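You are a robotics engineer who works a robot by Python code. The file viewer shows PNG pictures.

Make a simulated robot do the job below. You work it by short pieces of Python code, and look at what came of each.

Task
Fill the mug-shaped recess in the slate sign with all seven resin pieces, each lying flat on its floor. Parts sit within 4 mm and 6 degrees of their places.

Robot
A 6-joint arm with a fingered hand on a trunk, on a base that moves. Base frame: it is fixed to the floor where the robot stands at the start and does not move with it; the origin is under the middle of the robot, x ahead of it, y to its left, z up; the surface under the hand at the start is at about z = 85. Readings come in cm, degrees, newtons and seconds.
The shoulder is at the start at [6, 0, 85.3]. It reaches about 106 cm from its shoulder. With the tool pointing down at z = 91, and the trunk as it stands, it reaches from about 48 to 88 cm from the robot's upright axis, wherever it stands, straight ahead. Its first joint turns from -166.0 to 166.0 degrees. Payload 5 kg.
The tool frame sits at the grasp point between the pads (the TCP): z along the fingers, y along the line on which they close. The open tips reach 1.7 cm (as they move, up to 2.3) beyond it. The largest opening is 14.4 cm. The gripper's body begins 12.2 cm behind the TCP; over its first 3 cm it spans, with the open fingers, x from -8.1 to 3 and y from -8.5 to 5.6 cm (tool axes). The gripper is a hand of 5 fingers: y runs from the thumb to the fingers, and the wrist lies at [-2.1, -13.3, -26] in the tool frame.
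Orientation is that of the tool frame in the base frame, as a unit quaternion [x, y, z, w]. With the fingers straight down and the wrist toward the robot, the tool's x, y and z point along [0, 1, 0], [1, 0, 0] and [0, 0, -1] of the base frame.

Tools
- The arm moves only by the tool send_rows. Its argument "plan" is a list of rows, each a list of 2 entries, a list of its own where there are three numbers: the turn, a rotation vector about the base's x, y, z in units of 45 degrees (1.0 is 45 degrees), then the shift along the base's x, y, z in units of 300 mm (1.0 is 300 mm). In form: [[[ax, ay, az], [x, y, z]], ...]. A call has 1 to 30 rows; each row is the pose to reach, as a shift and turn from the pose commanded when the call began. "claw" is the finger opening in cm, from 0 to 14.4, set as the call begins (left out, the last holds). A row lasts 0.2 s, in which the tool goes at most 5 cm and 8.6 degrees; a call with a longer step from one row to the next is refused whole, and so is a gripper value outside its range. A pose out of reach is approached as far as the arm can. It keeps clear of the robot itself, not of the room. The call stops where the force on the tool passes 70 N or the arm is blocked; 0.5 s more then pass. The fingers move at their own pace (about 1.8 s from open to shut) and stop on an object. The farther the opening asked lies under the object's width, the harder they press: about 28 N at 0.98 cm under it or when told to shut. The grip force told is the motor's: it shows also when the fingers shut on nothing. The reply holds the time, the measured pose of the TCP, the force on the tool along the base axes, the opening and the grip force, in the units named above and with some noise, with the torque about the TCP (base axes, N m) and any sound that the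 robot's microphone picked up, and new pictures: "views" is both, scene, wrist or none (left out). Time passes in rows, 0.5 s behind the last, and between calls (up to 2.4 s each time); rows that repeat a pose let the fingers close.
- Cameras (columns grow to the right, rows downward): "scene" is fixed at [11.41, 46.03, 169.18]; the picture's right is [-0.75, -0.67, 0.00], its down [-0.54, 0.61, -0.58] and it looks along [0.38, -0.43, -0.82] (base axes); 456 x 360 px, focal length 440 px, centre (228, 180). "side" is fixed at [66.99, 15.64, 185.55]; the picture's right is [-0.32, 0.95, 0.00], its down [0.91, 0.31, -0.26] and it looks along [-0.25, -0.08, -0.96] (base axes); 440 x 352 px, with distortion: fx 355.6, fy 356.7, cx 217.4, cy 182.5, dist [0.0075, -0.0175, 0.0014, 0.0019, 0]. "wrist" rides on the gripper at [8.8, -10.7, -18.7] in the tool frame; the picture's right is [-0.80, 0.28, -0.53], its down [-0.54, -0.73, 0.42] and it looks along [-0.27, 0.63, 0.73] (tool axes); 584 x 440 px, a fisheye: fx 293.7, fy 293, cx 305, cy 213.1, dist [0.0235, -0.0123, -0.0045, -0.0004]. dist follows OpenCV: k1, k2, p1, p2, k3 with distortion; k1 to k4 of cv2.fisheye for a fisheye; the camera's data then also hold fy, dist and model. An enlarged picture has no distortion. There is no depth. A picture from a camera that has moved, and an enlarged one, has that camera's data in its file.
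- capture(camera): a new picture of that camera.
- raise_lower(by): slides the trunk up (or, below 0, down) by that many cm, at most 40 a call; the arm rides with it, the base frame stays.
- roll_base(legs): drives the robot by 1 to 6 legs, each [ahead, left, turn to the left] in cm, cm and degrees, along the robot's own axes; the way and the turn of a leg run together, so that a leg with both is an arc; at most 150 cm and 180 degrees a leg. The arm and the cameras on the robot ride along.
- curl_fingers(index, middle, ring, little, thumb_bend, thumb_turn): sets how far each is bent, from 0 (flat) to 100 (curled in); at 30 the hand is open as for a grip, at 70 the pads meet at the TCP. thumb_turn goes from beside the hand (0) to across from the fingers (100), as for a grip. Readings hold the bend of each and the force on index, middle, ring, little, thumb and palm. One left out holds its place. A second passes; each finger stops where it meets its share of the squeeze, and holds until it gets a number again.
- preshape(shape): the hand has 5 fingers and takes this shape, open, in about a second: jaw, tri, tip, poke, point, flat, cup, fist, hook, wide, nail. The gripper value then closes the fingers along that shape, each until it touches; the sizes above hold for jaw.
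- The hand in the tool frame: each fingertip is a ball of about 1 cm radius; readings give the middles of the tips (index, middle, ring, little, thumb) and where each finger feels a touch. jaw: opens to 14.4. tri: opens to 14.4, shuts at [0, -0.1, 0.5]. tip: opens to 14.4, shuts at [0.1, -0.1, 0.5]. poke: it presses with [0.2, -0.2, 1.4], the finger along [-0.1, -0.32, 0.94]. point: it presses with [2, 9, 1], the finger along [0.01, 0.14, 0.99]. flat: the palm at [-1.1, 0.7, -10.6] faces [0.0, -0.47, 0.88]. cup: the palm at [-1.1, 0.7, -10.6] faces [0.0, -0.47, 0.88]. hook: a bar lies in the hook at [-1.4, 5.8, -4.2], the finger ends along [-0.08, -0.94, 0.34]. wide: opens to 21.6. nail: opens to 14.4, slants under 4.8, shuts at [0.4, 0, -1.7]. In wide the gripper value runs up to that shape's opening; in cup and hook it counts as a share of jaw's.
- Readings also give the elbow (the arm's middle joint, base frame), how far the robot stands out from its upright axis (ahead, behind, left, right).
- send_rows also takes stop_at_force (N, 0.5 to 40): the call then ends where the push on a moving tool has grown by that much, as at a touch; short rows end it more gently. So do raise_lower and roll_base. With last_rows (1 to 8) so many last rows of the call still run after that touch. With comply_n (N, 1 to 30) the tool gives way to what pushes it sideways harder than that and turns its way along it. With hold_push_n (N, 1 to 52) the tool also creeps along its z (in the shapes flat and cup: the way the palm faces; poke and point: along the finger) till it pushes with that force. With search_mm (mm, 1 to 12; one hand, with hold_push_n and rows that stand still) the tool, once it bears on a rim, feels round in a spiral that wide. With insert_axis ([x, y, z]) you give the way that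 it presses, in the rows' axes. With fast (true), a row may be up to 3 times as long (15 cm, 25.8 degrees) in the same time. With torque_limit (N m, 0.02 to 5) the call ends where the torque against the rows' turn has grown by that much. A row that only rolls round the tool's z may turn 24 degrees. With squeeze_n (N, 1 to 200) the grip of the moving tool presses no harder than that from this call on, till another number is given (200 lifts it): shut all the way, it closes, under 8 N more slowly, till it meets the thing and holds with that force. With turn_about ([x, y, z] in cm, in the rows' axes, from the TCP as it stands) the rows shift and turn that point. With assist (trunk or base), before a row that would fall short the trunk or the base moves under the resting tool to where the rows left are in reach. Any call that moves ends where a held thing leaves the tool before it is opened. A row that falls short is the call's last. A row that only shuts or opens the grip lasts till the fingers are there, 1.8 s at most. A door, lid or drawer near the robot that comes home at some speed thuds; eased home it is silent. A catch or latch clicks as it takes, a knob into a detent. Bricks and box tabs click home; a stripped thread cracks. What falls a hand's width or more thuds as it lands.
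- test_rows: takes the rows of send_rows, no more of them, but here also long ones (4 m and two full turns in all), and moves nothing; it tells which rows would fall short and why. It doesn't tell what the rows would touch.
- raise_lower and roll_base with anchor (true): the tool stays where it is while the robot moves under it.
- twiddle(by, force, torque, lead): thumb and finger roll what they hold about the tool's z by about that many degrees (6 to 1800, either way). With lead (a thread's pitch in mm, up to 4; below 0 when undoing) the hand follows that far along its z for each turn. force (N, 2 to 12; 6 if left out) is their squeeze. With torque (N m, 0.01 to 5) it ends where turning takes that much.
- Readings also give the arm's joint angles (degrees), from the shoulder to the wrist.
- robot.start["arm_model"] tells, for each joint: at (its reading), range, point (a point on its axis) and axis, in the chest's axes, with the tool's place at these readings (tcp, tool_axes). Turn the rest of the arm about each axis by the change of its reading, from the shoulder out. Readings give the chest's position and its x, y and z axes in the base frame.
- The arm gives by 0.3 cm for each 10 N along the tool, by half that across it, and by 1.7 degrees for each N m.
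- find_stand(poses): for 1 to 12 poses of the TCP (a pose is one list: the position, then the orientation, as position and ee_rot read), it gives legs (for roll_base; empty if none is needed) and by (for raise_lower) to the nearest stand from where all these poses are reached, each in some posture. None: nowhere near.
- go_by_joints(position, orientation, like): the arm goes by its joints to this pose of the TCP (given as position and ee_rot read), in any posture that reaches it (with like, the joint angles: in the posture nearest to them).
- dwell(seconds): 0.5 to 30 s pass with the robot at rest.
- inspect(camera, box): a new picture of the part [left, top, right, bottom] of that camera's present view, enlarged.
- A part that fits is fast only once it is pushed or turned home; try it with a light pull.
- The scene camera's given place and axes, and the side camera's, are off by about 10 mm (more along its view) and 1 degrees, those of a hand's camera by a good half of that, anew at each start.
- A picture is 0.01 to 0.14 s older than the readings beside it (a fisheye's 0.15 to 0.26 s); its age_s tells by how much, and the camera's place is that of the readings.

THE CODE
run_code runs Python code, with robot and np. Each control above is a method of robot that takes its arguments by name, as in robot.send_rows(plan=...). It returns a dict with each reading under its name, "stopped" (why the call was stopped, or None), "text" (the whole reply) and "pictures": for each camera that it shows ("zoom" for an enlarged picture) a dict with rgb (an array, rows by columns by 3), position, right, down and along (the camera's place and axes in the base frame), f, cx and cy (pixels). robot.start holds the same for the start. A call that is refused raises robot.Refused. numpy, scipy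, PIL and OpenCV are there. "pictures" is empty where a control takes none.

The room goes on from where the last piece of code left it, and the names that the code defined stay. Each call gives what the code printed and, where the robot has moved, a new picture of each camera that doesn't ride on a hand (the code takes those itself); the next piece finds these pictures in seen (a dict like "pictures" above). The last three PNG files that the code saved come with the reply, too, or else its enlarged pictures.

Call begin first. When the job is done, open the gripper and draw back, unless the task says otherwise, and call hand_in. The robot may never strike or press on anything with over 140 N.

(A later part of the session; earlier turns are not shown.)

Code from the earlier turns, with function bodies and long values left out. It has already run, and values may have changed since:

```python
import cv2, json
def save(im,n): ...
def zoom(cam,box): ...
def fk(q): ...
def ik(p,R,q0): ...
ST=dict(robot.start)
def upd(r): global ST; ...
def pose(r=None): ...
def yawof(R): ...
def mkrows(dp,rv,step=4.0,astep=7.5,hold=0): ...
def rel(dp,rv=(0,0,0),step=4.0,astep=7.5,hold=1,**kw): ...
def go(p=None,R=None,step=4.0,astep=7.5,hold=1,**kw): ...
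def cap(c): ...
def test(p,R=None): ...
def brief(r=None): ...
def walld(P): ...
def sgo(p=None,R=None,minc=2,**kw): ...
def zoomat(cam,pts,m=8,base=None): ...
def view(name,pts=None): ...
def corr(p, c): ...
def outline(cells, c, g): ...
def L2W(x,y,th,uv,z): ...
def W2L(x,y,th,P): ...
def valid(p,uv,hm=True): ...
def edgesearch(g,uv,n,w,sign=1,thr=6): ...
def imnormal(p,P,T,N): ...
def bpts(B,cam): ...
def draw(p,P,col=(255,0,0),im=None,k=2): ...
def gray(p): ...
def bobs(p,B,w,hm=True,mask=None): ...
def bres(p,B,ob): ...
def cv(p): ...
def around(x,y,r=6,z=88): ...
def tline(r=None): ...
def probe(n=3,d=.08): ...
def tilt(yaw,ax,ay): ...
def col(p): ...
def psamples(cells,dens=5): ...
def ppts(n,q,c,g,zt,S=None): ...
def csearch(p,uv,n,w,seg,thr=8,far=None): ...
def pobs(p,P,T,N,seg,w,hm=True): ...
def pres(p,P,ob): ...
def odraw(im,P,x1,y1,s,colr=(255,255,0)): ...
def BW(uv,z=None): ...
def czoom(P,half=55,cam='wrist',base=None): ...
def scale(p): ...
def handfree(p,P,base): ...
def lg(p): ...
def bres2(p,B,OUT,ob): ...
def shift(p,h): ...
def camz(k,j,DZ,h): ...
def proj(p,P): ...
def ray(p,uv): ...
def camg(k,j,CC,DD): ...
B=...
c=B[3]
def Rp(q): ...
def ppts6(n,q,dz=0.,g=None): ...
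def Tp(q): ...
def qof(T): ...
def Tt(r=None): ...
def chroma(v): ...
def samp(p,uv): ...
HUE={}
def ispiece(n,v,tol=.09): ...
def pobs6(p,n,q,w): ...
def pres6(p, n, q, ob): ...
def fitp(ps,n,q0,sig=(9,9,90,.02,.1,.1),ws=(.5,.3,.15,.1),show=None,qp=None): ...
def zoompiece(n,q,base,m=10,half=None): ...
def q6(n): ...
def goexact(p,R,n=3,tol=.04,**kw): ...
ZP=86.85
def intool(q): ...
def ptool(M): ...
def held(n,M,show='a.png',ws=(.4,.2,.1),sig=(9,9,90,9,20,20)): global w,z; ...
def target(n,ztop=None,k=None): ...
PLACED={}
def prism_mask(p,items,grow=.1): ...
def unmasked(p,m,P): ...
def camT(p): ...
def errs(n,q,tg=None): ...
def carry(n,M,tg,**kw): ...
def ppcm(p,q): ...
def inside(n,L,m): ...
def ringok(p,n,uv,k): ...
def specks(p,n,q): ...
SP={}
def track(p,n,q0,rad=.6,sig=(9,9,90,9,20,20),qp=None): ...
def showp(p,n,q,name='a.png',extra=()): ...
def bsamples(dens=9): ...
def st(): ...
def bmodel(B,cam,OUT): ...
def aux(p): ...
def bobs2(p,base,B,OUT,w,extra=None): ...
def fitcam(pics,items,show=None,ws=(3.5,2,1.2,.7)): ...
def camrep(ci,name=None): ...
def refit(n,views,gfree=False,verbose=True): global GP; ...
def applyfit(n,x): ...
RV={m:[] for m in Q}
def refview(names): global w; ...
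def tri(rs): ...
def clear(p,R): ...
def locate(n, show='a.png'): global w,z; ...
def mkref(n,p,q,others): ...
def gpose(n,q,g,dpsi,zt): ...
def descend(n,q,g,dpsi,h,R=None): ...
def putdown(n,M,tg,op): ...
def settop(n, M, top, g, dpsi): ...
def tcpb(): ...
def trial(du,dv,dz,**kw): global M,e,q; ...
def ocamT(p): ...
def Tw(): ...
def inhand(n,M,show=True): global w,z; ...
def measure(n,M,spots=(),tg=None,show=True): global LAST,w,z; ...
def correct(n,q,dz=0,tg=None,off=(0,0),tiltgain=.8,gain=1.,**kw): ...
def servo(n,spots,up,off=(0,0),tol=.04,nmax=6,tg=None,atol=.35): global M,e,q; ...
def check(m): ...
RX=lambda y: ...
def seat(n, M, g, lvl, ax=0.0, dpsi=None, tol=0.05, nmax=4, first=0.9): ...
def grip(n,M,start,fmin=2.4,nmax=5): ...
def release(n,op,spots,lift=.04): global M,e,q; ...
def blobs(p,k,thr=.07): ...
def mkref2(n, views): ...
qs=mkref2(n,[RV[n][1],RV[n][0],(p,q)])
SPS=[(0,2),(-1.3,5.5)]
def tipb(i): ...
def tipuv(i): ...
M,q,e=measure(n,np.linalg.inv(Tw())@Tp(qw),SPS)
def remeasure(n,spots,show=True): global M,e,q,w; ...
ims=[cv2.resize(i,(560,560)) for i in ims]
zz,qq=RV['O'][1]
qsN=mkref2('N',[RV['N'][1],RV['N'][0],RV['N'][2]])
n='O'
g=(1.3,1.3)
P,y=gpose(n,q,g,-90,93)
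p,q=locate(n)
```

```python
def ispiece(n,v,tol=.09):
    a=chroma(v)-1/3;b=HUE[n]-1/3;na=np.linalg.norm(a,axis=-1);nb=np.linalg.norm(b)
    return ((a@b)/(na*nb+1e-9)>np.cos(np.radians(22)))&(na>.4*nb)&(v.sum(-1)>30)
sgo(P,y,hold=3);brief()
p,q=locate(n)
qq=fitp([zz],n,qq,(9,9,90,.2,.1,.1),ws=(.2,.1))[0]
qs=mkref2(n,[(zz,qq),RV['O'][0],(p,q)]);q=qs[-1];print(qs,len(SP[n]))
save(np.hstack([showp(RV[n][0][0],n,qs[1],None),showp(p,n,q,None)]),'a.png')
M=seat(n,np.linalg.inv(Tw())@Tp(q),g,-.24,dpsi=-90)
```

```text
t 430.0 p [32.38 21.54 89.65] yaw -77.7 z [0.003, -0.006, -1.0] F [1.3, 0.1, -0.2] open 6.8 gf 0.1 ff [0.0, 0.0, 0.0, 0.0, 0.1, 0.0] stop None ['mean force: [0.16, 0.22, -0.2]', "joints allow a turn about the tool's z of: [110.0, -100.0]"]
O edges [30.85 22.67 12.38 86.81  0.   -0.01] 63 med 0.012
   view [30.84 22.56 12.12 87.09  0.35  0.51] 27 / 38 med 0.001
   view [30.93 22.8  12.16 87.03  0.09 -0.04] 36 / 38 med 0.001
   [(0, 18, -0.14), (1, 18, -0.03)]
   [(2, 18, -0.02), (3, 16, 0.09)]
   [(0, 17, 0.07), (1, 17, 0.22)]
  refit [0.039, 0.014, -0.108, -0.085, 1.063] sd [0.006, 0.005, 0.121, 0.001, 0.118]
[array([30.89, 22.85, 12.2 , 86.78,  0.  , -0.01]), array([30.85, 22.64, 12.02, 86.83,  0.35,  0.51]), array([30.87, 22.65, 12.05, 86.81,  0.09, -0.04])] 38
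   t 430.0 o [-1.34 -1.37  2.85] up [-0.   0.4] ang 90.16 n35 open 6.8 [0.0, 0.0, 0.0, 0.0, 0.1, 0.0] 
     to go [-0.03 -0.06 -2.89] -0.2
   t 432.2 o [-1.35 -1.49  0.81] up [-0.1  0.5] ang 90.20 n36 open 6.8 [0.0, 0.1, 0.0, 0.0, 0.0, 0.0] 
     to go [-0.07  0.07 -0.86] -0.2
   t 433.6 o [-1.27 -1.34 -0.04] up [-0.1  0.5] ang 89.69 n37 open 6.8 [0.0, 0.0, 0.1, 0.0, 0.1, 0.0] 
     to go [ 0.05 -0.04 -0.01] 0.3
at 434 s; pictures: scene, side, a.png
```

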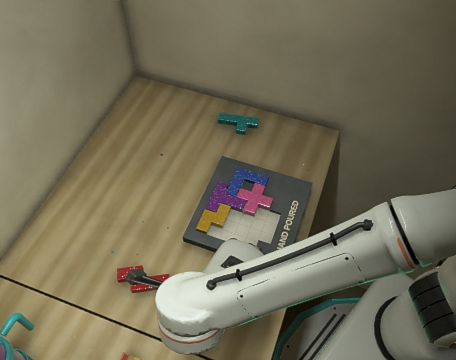

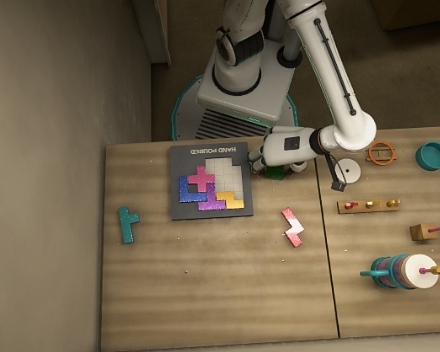

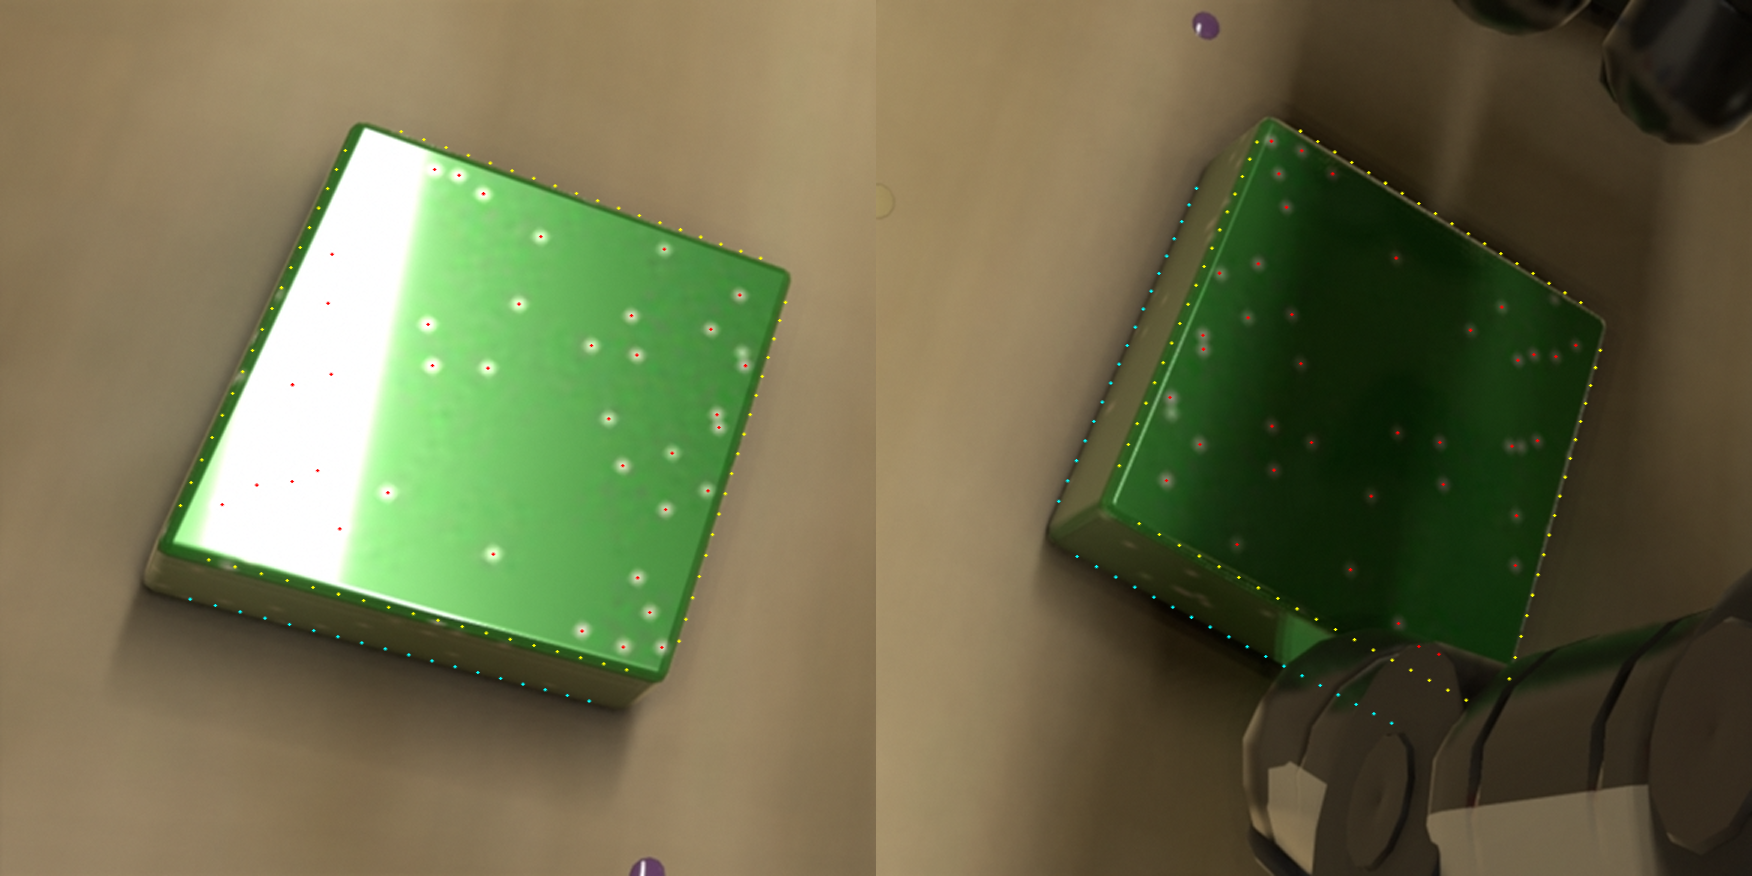

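```python
M=grip(n,M,4.55,fmin=2.4);z0=M[2,3]
rel([0,0,.6],step=.2,hold=2);M=inhand(n,M,False)
upd(robot.dwell(seconds=2));M=inhand(n,M,False);assert M[2,3]<z0+.15
rel([0,0,4],step=.8,hold=0)
carry(n,M,target(n,91.6),step=1.5,astep=4);carry(n,M,target(n,90.3),step=.6,hold=3);st();print(ST['joint angles'])
SPO=[(0,2),(0.3,0)]
M,q,e=measure(n,M,SPO,show=False)
print(servo(n,SPO,1.75,off=(-.3,.02),tol=.06));showp(LAST['pz'],n,q);camrep(LAST['ci'])
```

```text
claw 4.55 4.79 [2.7, 3.4, 0.0, 0.0, 6.4, 0.1] 8.1
['mean force: [-0.06, -0.14, 0.24]', 'touch: [[1.17, 2.69, 0.49], [-1.16, 2.68, 0.54], -, -, [0.15, -2.44, 0.43]]'] [[1.12, 3.6, 0.52], [-1.21, 3.49, 0.56], [-3.53, -0.74, -9.18], [-5.19, -0.8, -10.1], [0.14, -3.29, 0.41]]
   t 435.7 o [-1.23 -1.17 -0.02] up [-0.   0.6] ang 90.43 n35 open 4.79 [2.7, 3.4, 0.0, 0.0, 6.4, 0.1] 
   t 437.2 o [-1.25 -1.17  0.02] up [-0.3  0.5] ang 90.20 n35 open 4.59 [2.9, 3.4, 0.0, 0.0, 6.1, 0.0] 
   t 439.2 o [-1.24 -1.15 -0.01] up [1. 1.] ang 90.20 n35 open 4.65 [3.3, 3.5, 0.0, 0.0, 6.8, 0.0] 
    [36.99, 4.49, 90.39] open 4.79 [2.5, 2.7, 0.0, 0.0, 5.1, 0.0] ['mean force: [0.05, -0.02, -0.35]'] 
[-29.0, -14.5, 0.0, 130.2, -65.3, 87.2, 87.0]
O: du 0.135 dv 0.106 dth -0.65 up 2.04 tilt [-0.6 -1.1] | o [-1.22 -1.21  0.05] up [0.2 0.1] ang 90.79 n36 | cam n339 med0.17 off [ 0.01  0.01 -0.11  0.08] | [2.5, 2.7, 0.0, 0.0, 5.1, 0.0]
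O: du -0.277 dv 0.053 dth -0.19 up 1.77 tilt [ 0.2 -0.4] | o [-1.22 -1.2   0.06] up [0.2 0.2] ang 90.81 n34 | cam n338 med0.22 off [ 0.08  0.03  0.06 -0.04] | [3.1, 3.8, 0.1, 0.0, 6.8, 0.1]
True
   1.0 [(0, 9, 0.42, 0.42), (1, 43, 0.02, 0.08), (2, 9, -0.09, 0.09), (4, 93, 0.09, 0.11)]
   4.9 [(5, 16, -0.1, 0.1)]
   3.6 [(0, 9, -0.33, 0.33), (1, 25, 0.05, 0.07), (2, 9, -0.01, 0.02), (5, 57, 0.08, 0.11)]
   3.7 [(0, 9, 0.14, 0.14), (1, 7, -0.09, 0.09), (2, 9, -0.47, 0.47), (4, 10, 0.04, 0.04), (5, 33, -0.01, 0.03)]
at 447 s; pictures: scene, side, a.png
```

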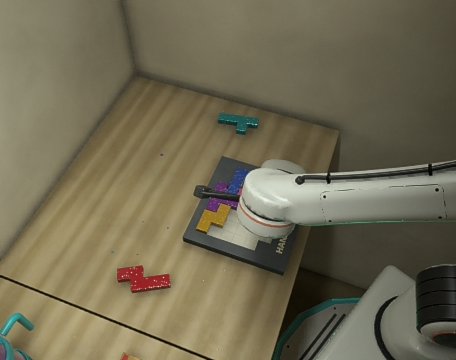

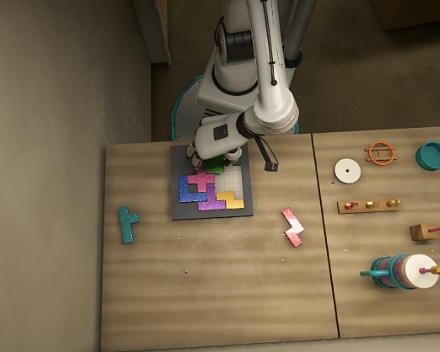

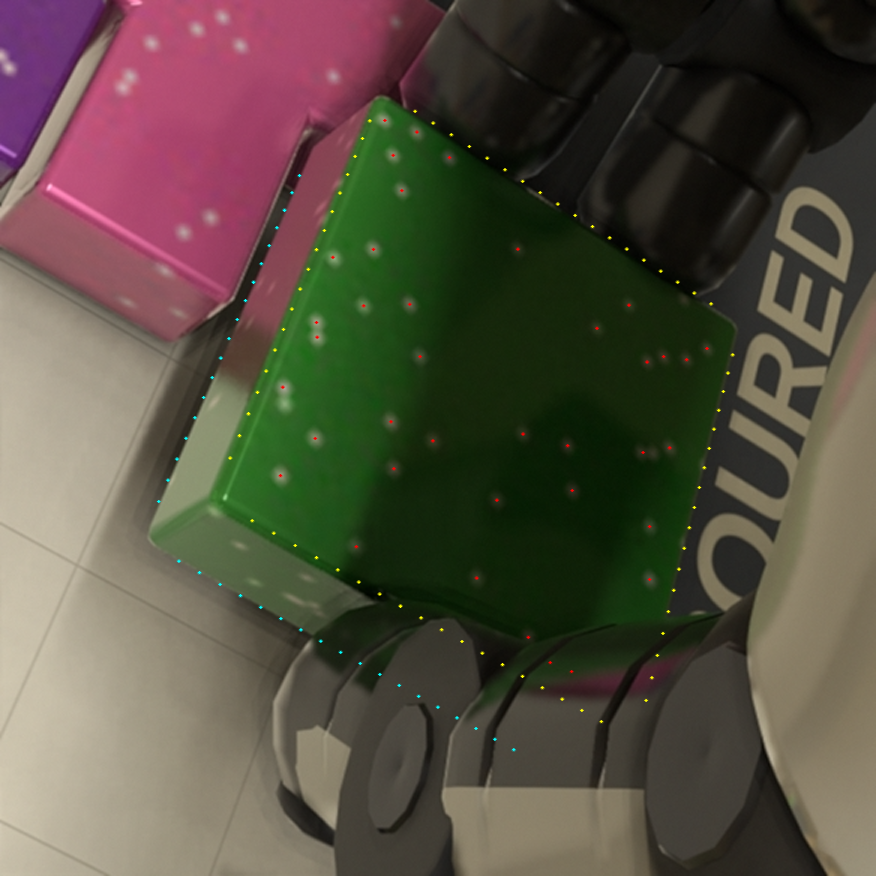

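```python
correct(n,q,dz=-.25,off=(-.28,.02),gain=.7,stop_at_force=2);st();M,q,e=measure(n,M,SPO,show=False)
if not ST['stopped']:
    correct(n,q,dz=-.15,off=(-.28,.02),gain=.7,tiltgain=0,stop_at_force=2);st();M,q,e=measure(n,M,SPO,show=False)
showp(LAST['pz'],n,q);print(tline())
```

```text
[36.76, 4.73, 89.83] open 4.59 [3.9, 4.1, 0.0, 0.0, 7.9, 0.1] ['mean force: [0.21, -0.14, -0.47]'] 
O: du -0.194 dv 0.001 dth 0.07 up 1.53 tilt [0.3 0. ] | o [-1.21 -1.15  0.03] up [0.  0.6] ang 91.08 n35 | cam n344 med0.20 off [ 0.06  0.11 -0.06 -0.09] | [3.9, 4.1, 0.0, 0.0, 7.9, 0.1]
    [36.58, 4.89, 89.73] open 4.73 [4.1, 2.8, 0.0, 0.0, 5.4, 0.0] ['mean force: [0.21, -0.21, 0.36]'] 
O: du -0.309 dv -0.045 dth 0.34 up 1.35 tilt [0.3 0.3] | o [-1.21 -1.16  0.04] up [0.4 0.8] ang 90.86 n35 | cam n341 med0.16 off [ 0.08  0.01 -0.11  0.12] | [4.1, 2.8, 0.0, 0.0, 5.4, 0.0]
['mean force: [0.21, -0.21, 0.36]', 'touch: [[1.5, 2.98, 1.01], [-1.2, 2.62, 0.62], -, -, [0.12, -2.48, 0.47]]']
at 450 s; pictures: scene, side, a.png
```

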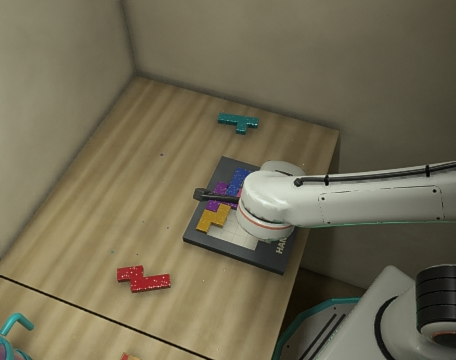

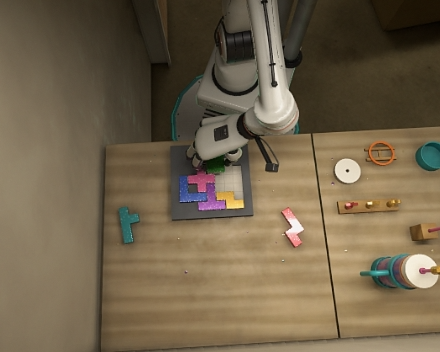

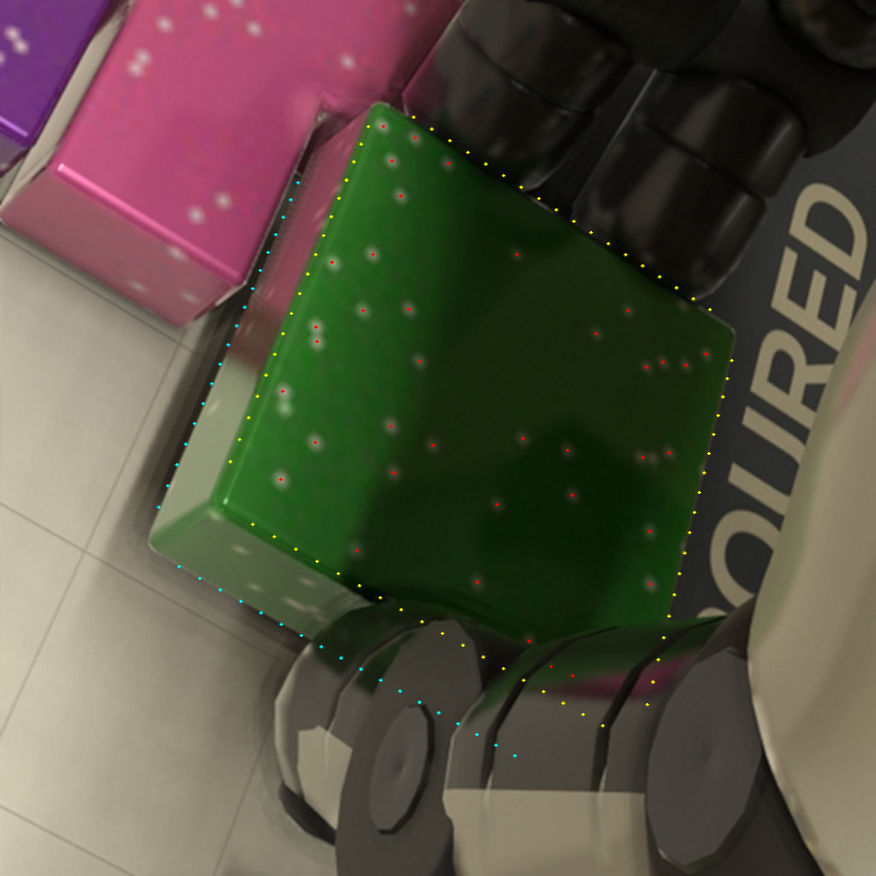

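```python
for i in range(4):
    correct(n,q,dz=1.42-e[3],off=(-.28,.05),gain=.8,tiltgain=.3,stop_at_force=3);M,q,e=measure(n,M,SPO,show=False)
    if .02<e[1]<.1 and abs(e[2])<.5 and e[3]<1.5 and e[0]<-.12: break
else: raise SystemExit
release(n,5.9,SPO,lift=0)
```

```text
O: du -0.268 dv 0.001 dth -0.98 up 1.43 tilt [0.2 1.1] | o [-1.19 -1.18  0.01] up [1.1 1. ] ang 91.61 n35 | cam n331 med0.21 off [-0.03  0.01 -0.08 -0.09] | [3.1, 3.2, 0.0, 0.0, 6.4, 0.0]
O: du -0.324 dv 0.084 dth 0.48 up 1.45 tilt [-0.3 -0.5] | o [-1.21 -1.2   0.07] up [ 0.3 -0.1] ang 91.19 n34 | cam n332 med0.18 off [ 0.13 -0.05 -0.09  0.11] | [2.1, 2.4, 0.0, 0.0, 4.4, 0.0]
    [36.88, 4.89, 89.87] open 5.8 [0.0, 0.0, 0.1, 0.1, 0.0, 0.0] ['mean force: [-0.18, 0.0, -0.16]'] 
O: du -0.271 dv -0.063 dth 0.16 up -0.06 tilt [0. 0.] | o [-1.36 -1.15  1.59] up [0.6 0.4] ang 91.49 n36 | cam n326 med0.19 off [ 0.13 -0.05 -0.09  0.08] | [0.0, 0.0, 0.1, 0.1, 0.0, 0.0]
at 455 s; pictures: scene, side, a.png
```

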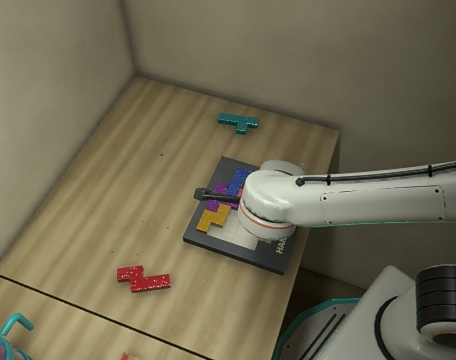

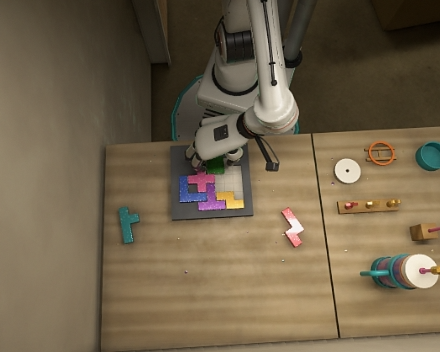

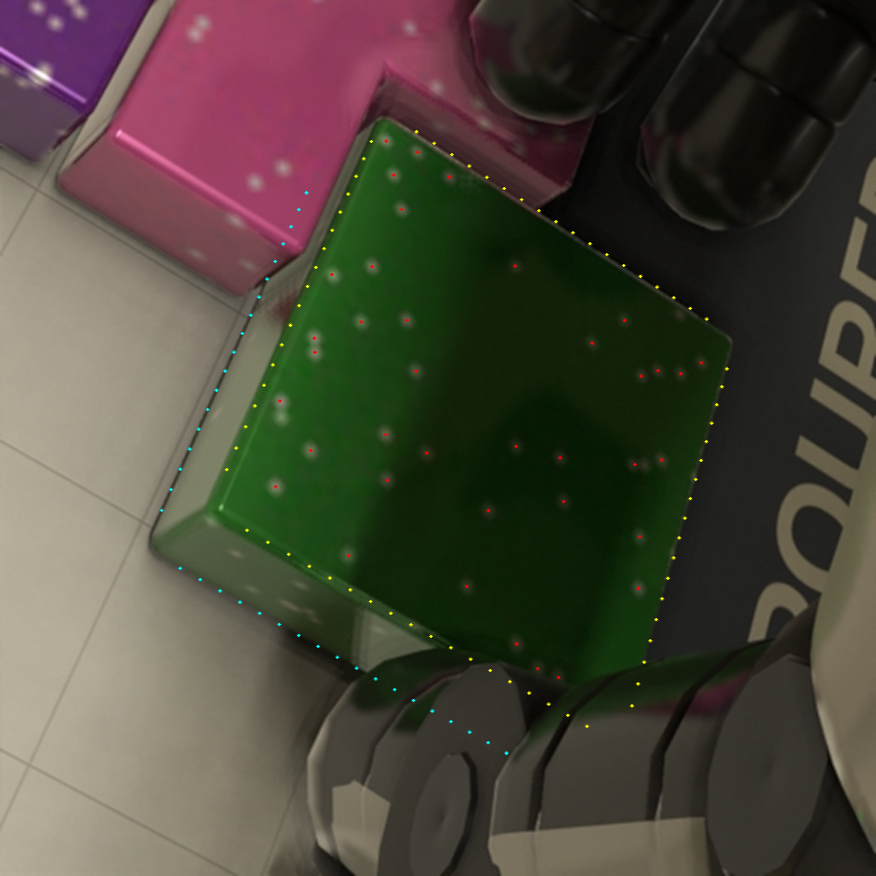

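```python
rel([0,0,1.0],step=.4,hold=0);rel([0,0,0],claw=7,hold=2)
rel([0,0,0],L2W(0,0,B[2],[0,-12],0)[0],astep=3,hold=2);brief();remeasure(n,SPO,False);print('thumb',tipuv(4),'index',tipuv(0),ST['joint angles'])
```

```text
t 458.2 p [36.82  5.05 90.88] yaw -66.5 z [0.092, -0.196, -0.976] F [-0.1, -0.5, -0.3] open 6.84 gf 0.0 ff [0.1, 0.0, 0.0, 0.1, 0.0, 0.1] stop None ['mean force: [-0.45, 0.18, 0.02]', "joints allow a turn about the tool's z of: [130.0, -50.0]"]
O: du -0.271 dv -0.059 dth 0.15 up -0.04 tilt [0.1 0. ] | o [-1.35 -1.7   2.29] up [ 0.3 12.4] ang 91.62 n34 | cam n403 med0.25 off [ 0.1   0.06  0.02 -0.02] | [0.1, 0.0, 0.0, 0.1, 0.0, 0.1]
thumb [1.58 1.19 3.22] index [10.49  2.64  4.91] [-37.7, -10.9, 0.0, 131.3, -77.6, 96.2, 93.0]
at 458 s; pictures: scene, side, 960_zoom.png, 961_zoom.png, 962_zoom.png
```

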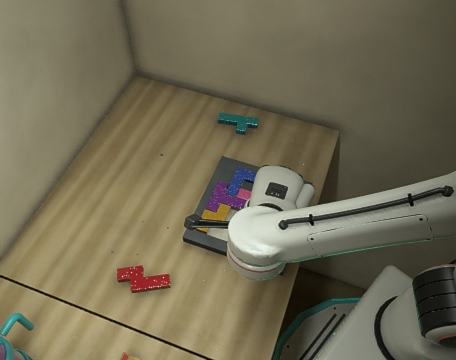

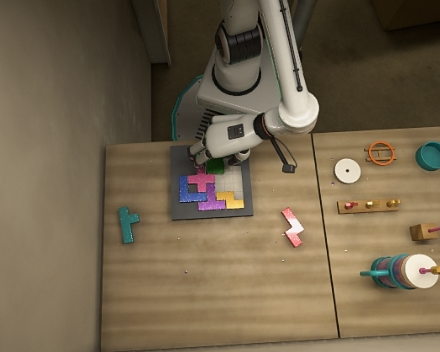

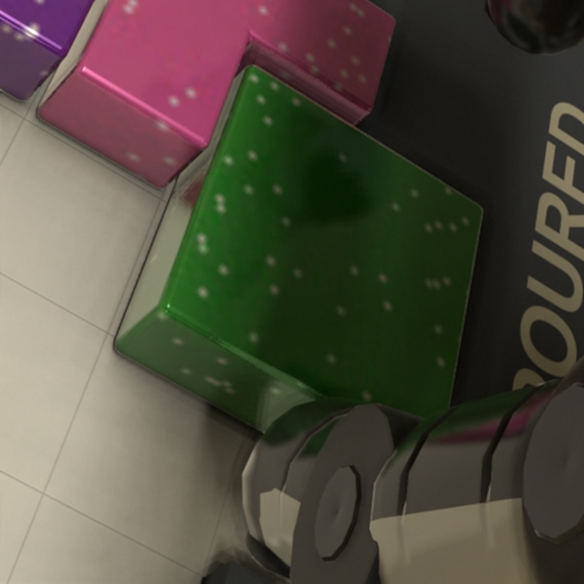

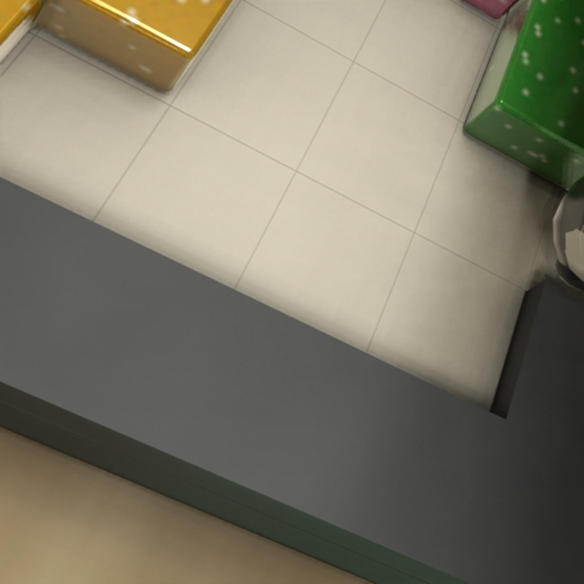

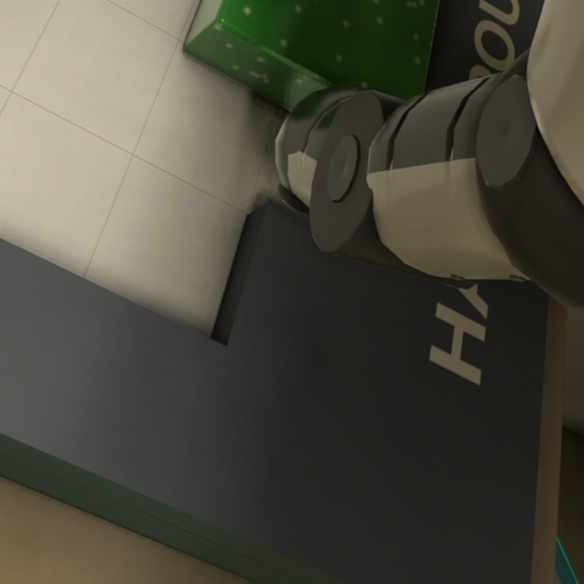

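```python
d=np.array([2.4,1.1,1.72])-tipuv(4)
rel(L2W(0,0,B[2],d[:2],0)[0],step=.4,hold=1);rel([0,0,d[2]],step=.2,hold=1,stop_at_force=2.5);st();remeasure(n,SPO,False);print(tipuv(4))
if not ST['stopped']:
  for i in range(4):
    rel(L2W(0,0,B[2],[.45 if i==0 else .15,0],0)[0],step=.05,hold=1,stop_at_force=2.5);st();stp=ST['stopped'];ff=ST['finger forces'][4];remeasure(n,SPO);print(tipuv(4))
    if e[0]>.04 or stp or ff>1.5: break
```

```text
[37.0, 4.26, 89.18] open 6.84 [0.0, 0.0, 0.1, 0.1, 0.1, 0.0] [] 
O: du -0.292 dv -0.057 dth 0.11 up -0.02 tilt [0.1 0.1] | o [-1.31 -2.21  0.67] up [ 0.3 12.3] ang 91.63 n35 | cam n376 med0.25 off [ 0.17 -0.03  0.06  0.03] | [0.0, 0.0, 0.1, 0.1, 0.1, 0.0]
[2.42 1.19 1.77]
    [37.21, 3.66, 89.33] open 6.87 [0.1, 0.1, 0.0, 0.0, 0.2, 0.0] [] 
O: du -0.001 dv -0.059 dth 0.19 up -0.02 tilt [ 0. -0.] | o [-1.24 -2.31  0.52] up [ 0.2 12.3] ang 91.58 n35 | cam n395 med0.25 off [ 0.13 -0.04 -0.22  0.06] | [0.1, 0.1, 0.0, 0.0, 0.2, 0.0]
[2.84 1.12 1.64]
    [37.3, 3.65, 89.27] open 6.9 [0.0, 0.0, 0.0, 0.0, 0.6, 0.0] [] 
O: du 0.113 dv -0.063 dth -0.10 up -0.04 tilt [-0.  0.] | o [-1.3  -2.34  0.55] up [ 0.3 12.3] ang 91.88 n35 | cam n394 med0.27 off [ 0.11 -0.14 -0.09  0.16] | [0.0, 0.0, 0.0, 0.0, 0.6, 0.0]
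[2.87 1.12 1.57]
at 464 s; pictures: scene, side, a.png
```

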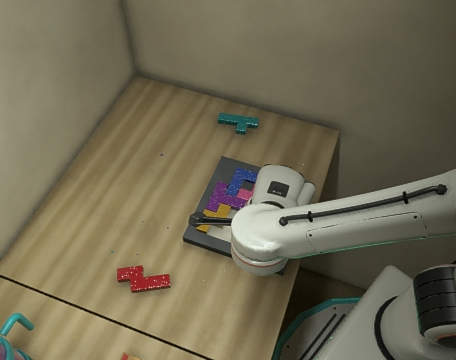

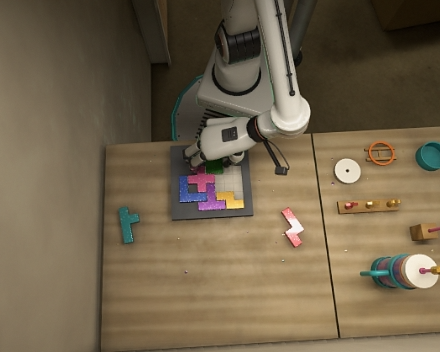

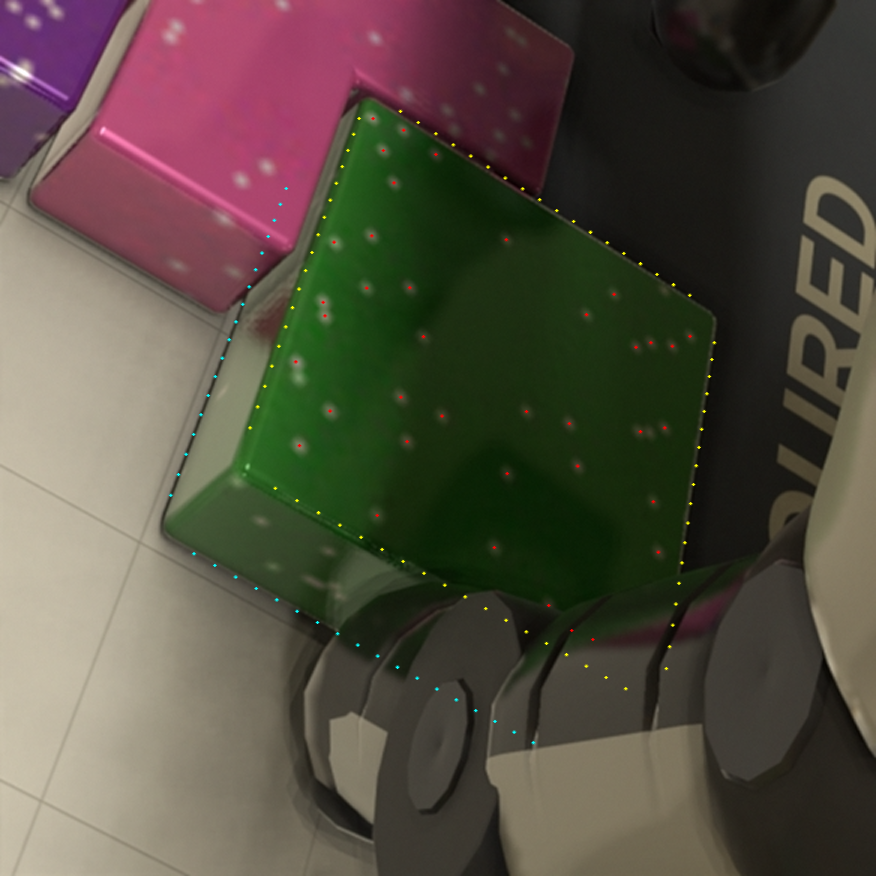

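```python
rel(L2W(0,0,B[2],[-.35,0],0)[0],step=.15,hold=0);rel([0,0,2.0],step=.4,hold=1);remeasure(n,SPO,False);PLACED['O']=q
n='X';q=PLACED['X'];d=np.array([5.1,5.35,1.75])-tipuv(4);SP2=[(0,3),(0.3,1)]
rel(L2W(0,0,B[2],d[:2],0)[0],step=.8,hold=2);remeasure(n,SP2,False);print(tipuv(4),tipuv(0))
d=np.array([5.1,5.35,1.75])-tipuv(4)
rel(L2W(0,0,B[2],d[:2],0)[0],step=.4,hold=0);rel([0,0,d[2]],step=.2,hold=1,stop_at_force=2.5);st();remeasure(n,SP2,False);print(tipuv(4))
if not ST['stopped']:
  for i in range(4):
    rel(L2W(0,0,B[2],[.3 if i==0 else .13,0],0)[0],step=.05,hold=1,stop_at_force=2.5);st();stp=ST['stopped'];ff=ST['finger forces'][4];remeasure(n,SP2);print(tipuv(4))
    if e[0]>.04 or stp or ff>1.5: break
```

```text
O: du 0.118 dv -0.058 dth -0.05 up -0.06 tilt [0.1 0. ] | o [-1.29 -2.52  2.54] up [ 0.3 12.3] ang 91.82 n32 | cam n375 med0.22 off [ 0.03 -0.02 -0.09  0.  ] | [0.0, 0.0, 0.0, 0.0, 0.1, 0.0]
X: du -0.064 dv 0.014 dth 0.21 up 0.10 tilt [ 0. -0.] | o [-0.31  0.09  2.88] up [-0.  12.2] ang -178.61 n25 | cam n304 med0.27 off [ 0.14 -0.   -0.07  0.06] | [0.0, 0.0, 0.0, 0.0, 0.0, 0.0]
[5.06 5.32 3.47] [14.08  6.83  5.22]
    [42.05, 3.26, 89.5] open 6.89 [0.0, 0.0, 0.0, 0.0, 0.0, 0.0] [] 
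X: du -0.033 dv -0.003 dth 0.18 up 0.06 tilt [-0.1  0. ] | o [-0.4   0.39  1.46] up [ 0.2 12.2] ang -178.58 n26 | cam n279 med0.21 off [0.21 0.04 0.03 0.02] | [0.0, 0.0, 0.0, 0.0, 0.0, 0.0]
[5.09 5.4  1.97]
    [42.19, 2.92, 89.56] open 6.89 [0.0, 0.1, 0.1, 0.0, 0.0, 0.1] [] 
X: du -0.040 dv 0.000 dth 0.13 up 0.07 tilt [-0.   0.1] | o [-0.36  0.12  1.26] up [ 0.2 12.3] ang -178.51 n25 | cam n277 med0.24 off [-0.02 -0.   -0.19 -0.04] | [0.0, 0.1, 0.1, 0.0, 0.0, 0.1]
[5.39 5.37 1.84]
    [42.23, 2.77, 89.62] open 6.9 [0.0, 0.0, 0.1, 0.1, 0.6, 0.0] [] 
X: du -0.040 dv 0.003 dth 0.14 up 0.07 tilt [-0.   0.1] | o [-0.37  0.04  1.21] up [ 0.3 12.3] ang -178.52 n25 | cam n271 med0.25 off [0.01 0.04 0.01 0.02] | [0.0, 0.0, 0.1, 0.1, 0.6, 0.0]
[5.48 5.39 1.81]
    [42.26, 2.89, 89.59] open 6.98 [0.0, 0.0, 0.0, 0.0, 0.9, 0.0] [] 
X: du 0.017 dv 0.002 dth 0.00 up 0.06 tilt [-0.   0.1] | o [-0.37 -0.03  1.23] up [ 0.3 12.3] ang -178.39 n25 | cam n269 med0.27 off [ 0.04 -0.03 -0.03  0.01] | [0.0, 0.0, 0.0, 0.0, 0.9, 0.0]
[5.61 5.39 1.83]
    [42.25, 2.65, 89.61] open 6.99 [0.1, 0.0, 0.0, 0.0, 2.0, 0.0] [] STOP
X: du -0.051 dv 0.006 dth 0.04 up 0.08 tilt [-0.1  0.1] | o [-0.36 -0.12  1.28] up [ 0.3 12.1] ang -178.40 n25 | cam n269 med0.41 off [ 0.   -0.01 -0.04 -0.01] | [0.1, 0.0, 0.0, 0.0, 2.0, 0.0]
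[5.62 5.38 1.93]
at 477 s; pictures: scene, side, a.png
```

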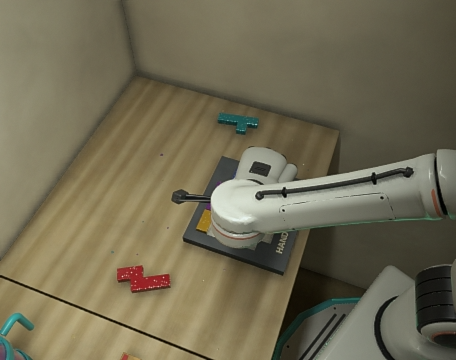

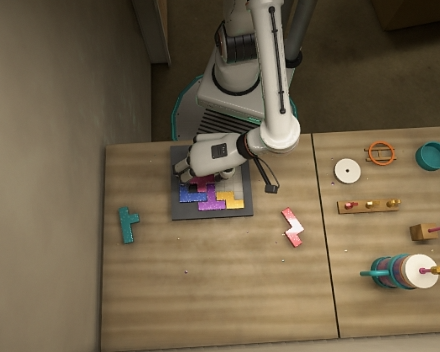

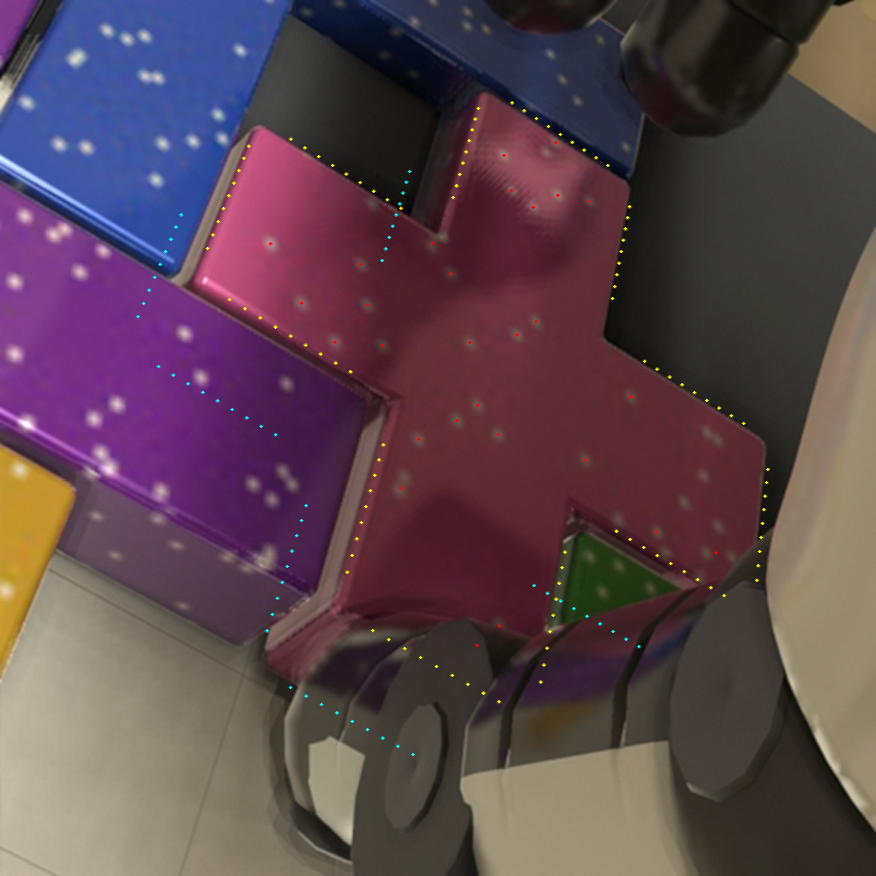

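```python
rel(L2W(0,0,B[2],[-.5,0],0)[0],step=.15,hold=0);rel([0,0,2.0],step=.4,hold=0);rel([0,0,4],step=1.5,hold=2);remeasure(n,SP2,False);PLACED['X']=q
sgo([50,0,97],0,step=3);upd(robot.preshape(shape='tip'));rel([0,0,0],claw=11.8,hold=3)
n='Y';g=(-.5,3.9);q=q6(n);RY=lambda y:tilt(y,0,-22);P,y=gpose(n,q,g,0,94);print(P,y,clear(P,RY(y)))
sgo(P+[-1.5,4,1],RY(y),step=2,hold=0);P[2]=89.8;sgo(P,RY(y),step=.5,hold=3,stop_at_force=4);brief();print(ST['joint angles'],ST['fingertips'])
p,q=locate(n);qs=mkref2(n,[RV[n][0],RV[n][1],(p,q)]);q=qs[-1];print(qs,len(SP[n]));showp(p,n,q)
a=zoom('side',[85,150,195,260]);save(cv2.resize(a['rgb'],None,fx=1.6,fy=1.6),'b.png')
```

```text
X: du 0.028 dv -0.001 dth 0.06 up 0.08 tilt [-0.1 -0. ] | o [-0.42 -0.94  7.23] up [ 0.2 12.1] ang -178.42 n26 | cam n318 med0.24 off [ 0.18 -0.01 -0.08 -0.02] | [0.1, 0.0, 0.0, 0.0, 0.0, 0.0]
[ 60.82 -13.27  94.  ] 31.589933959391985 2.3914939264539443
t 491.8 p [ 60.72 -13.33  89.79] yaw 32.0 z [0.197, -0.32, -0.927] F [-0.3, 0.5, 0.6] open 11.94 gf 0.1 ff [0.0, 0.0, 0.0, 0.0, 0.0, 0.0] stop None ['mean force: [0.07, -0.02, -0.03]', "joints allow a turn about the tool's z of: [10.0, -90.0]"]
[16.9, 8.0, 0.0, 108.6, 25.6, 31.7, -89.5] [[-0.12, 6.86, 0.51], [-1.28, -0.48, -6.7], [-3.49, -1.01, -7.9], [-5.19, -1.19, -8.82], [-0.02, -7.02, 0.46]]
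Y edges [ 57.66 -15.81  31.65  86.98  -0.02  -0.01] 98 med 0.011
   view [ 57.78 -15.84  32.09  86.69  -0.13  -0.09] 26 / 26 med 0.001
   view [ 57.82 -15.84  31.89  86.88  -0.1   -0.11] 26 / 26 med 0.001
   [(0, 7, -0.36), (2, 7, -0.23), (3, 35, 0.02), (4, 9, -0.09)]
   [(3, 35, -0.02), (4, 9, 0.15), (6, 9, -0.05)]
   [(3, 36, 0.03), (4, 7, 0.22), (6, 9, -0.04)]
  refit [0.007, 0.009, -0.083, -0.085, 0.16] sd [0.005, 0.007, 0.048, 0.001, 0.122]
[array([ 57.72, -15.89,  31.64,  86.82,  -0.02,  -0.02]), array([ 57.81, -15.87,  32.01,  86.65,  -0.13,  -0.09]), array([ 57.85, -15.86,  31.8 ,  86.86,  -0.1 ,  -0.11])] 26
at 492 s; pictures: scene, side, a.png, b.png
```

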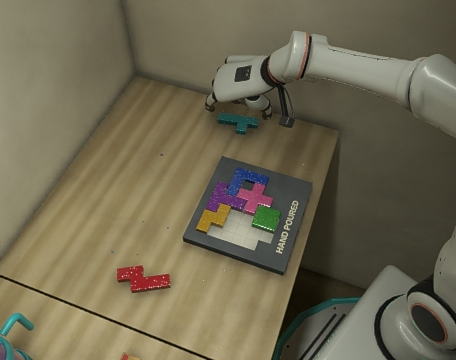

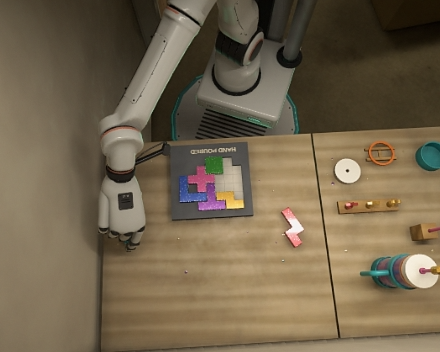

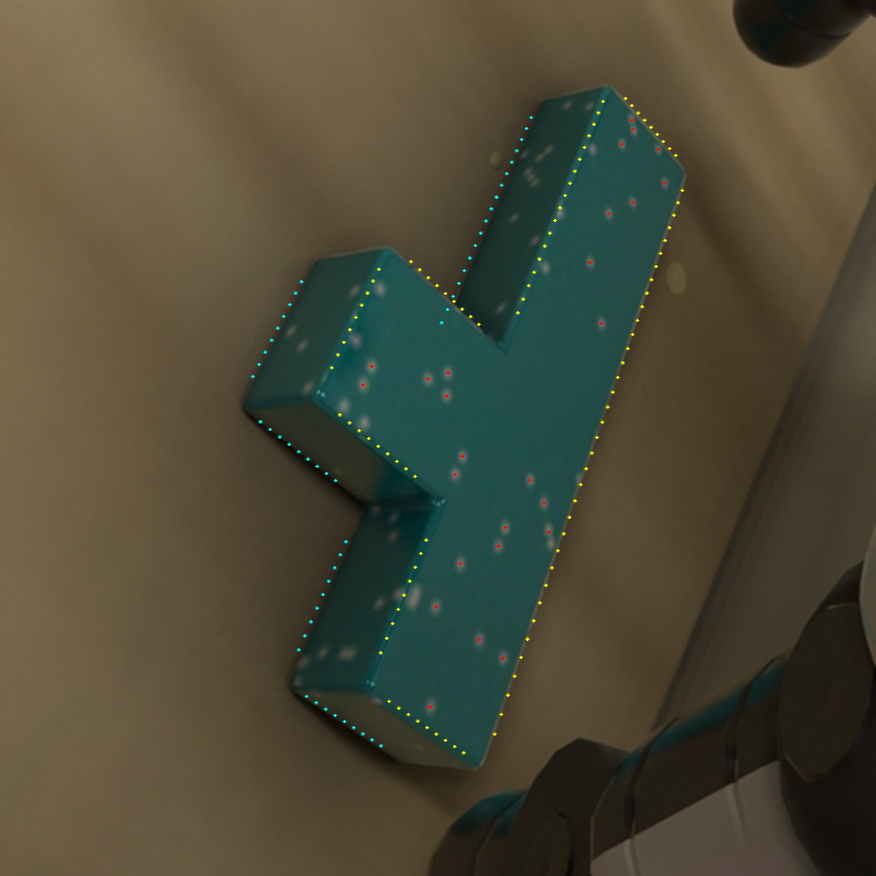

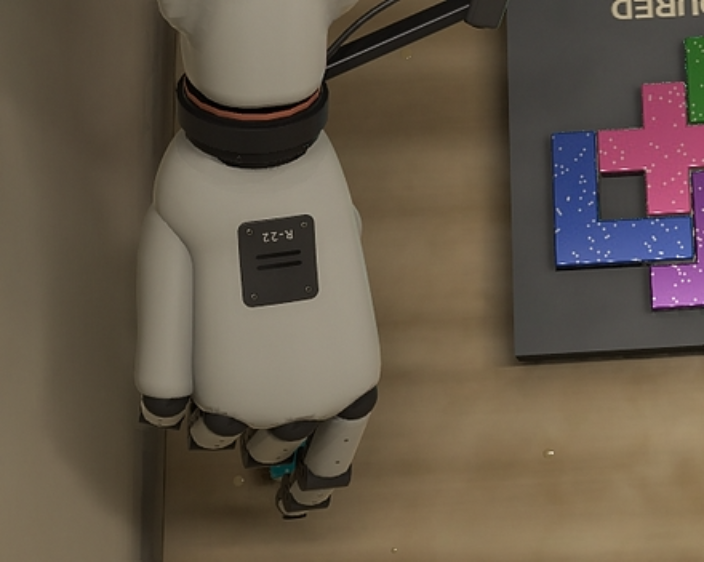

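```python
M=seat(n,np.linalg.inv(Tw())@Tp(q),g,-.27,ax=0,dpsi=0)
M=grip(n,M,9.65,fmin=4);z0=M[2,3]
rel([0,0,.6],step=.2,hold=2);M=inhand(n,M,False)
upd(robot.dwell(seconds=2));M=inhand(n,M)
```

```text
t 491.8 o [ 0.66 -3.81  2.99] up [-21.4  -0.2] ang -179.85 n26 open 11.94 [0.0, 0.0, 0.0, 0.0, 0.0, 0.0] 
     to go [ 0.13  0.14 -3.09] -0.1
   t 494.3 o [-0.23 -3.97  0.84] up [-21.5  -0.2] ang -179.83 n25 open 11.94 [0.1, 0.0, 0.0, 0.0, 0.0, 0.0] 
     to go [ 0.    0.05 -0.77] -0.2
   t 495.7 o [-0.56 -4.02  0.21] up [-21.4  -0.1] ang -179.85 n25 open 11.94 [0.1, 0.0, 0.0, 0.1, 0.0, 0.1] 
     to go [-0.   -0.04 -0.06] -0.1
   t 496.5 o [-0.51 -4.01  0.19] up [-21.5  -0.2] ang 179.65 n25 open 11.94 [0.0, 0.0, 0.0, 0.1, 0.1, 0.0] 
     to go [-0.03  0.04 -0.06] 0.3
   t 497.3 o [-0.64 -4.01  0.18] up [-21.4  -0.2] ang -179.85 n25 open 11.94 [0.0, 0.1, 0.1, 0.0, 0.0, 0.0] 
   claw 9.65 9.95 [12.1, 0.1, 0.0, 0.0, 11.8, 0.0] 11.4
['mean force: [-0.17, -0.08, 0.96]', 'touch: [[0.04, 5.34, 0.71], -, -, -, [-0.02, -5.23, 0.5]]'] [[0.05, 5.9, 0.67], [-1.22, -0.32, -8.35], [-3.56, -0.56, -9.22], [-5.17, -0.77, -10.02], [-0.04, -5.92, 0.55]]
   t 499.4 o [-0.59 -3.77  0.1 ] up [-21.8  -0.3] ang -179.95 n23 open 9.95 [12.1, 0.1, 0.0, 0.0, 11.8, 0.0] 
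   t 500.9 o [-0.59 -3.77  0.09] up [-21.8  -0.4] ang -179.84 n22 open 9.96 [7.1, 0.0, 0.0, 0.0, 7.2, 0.0] 
   t 502.9 o [-0.58 -3.77  0.1 ] up [-21.8  -0.5] ang -179.87 n22 open 10.04 [7.4, 0.0, 0.1, 0.0, 7.4, 0.0]
at 503 s; pictures: scene, side, a.png
```

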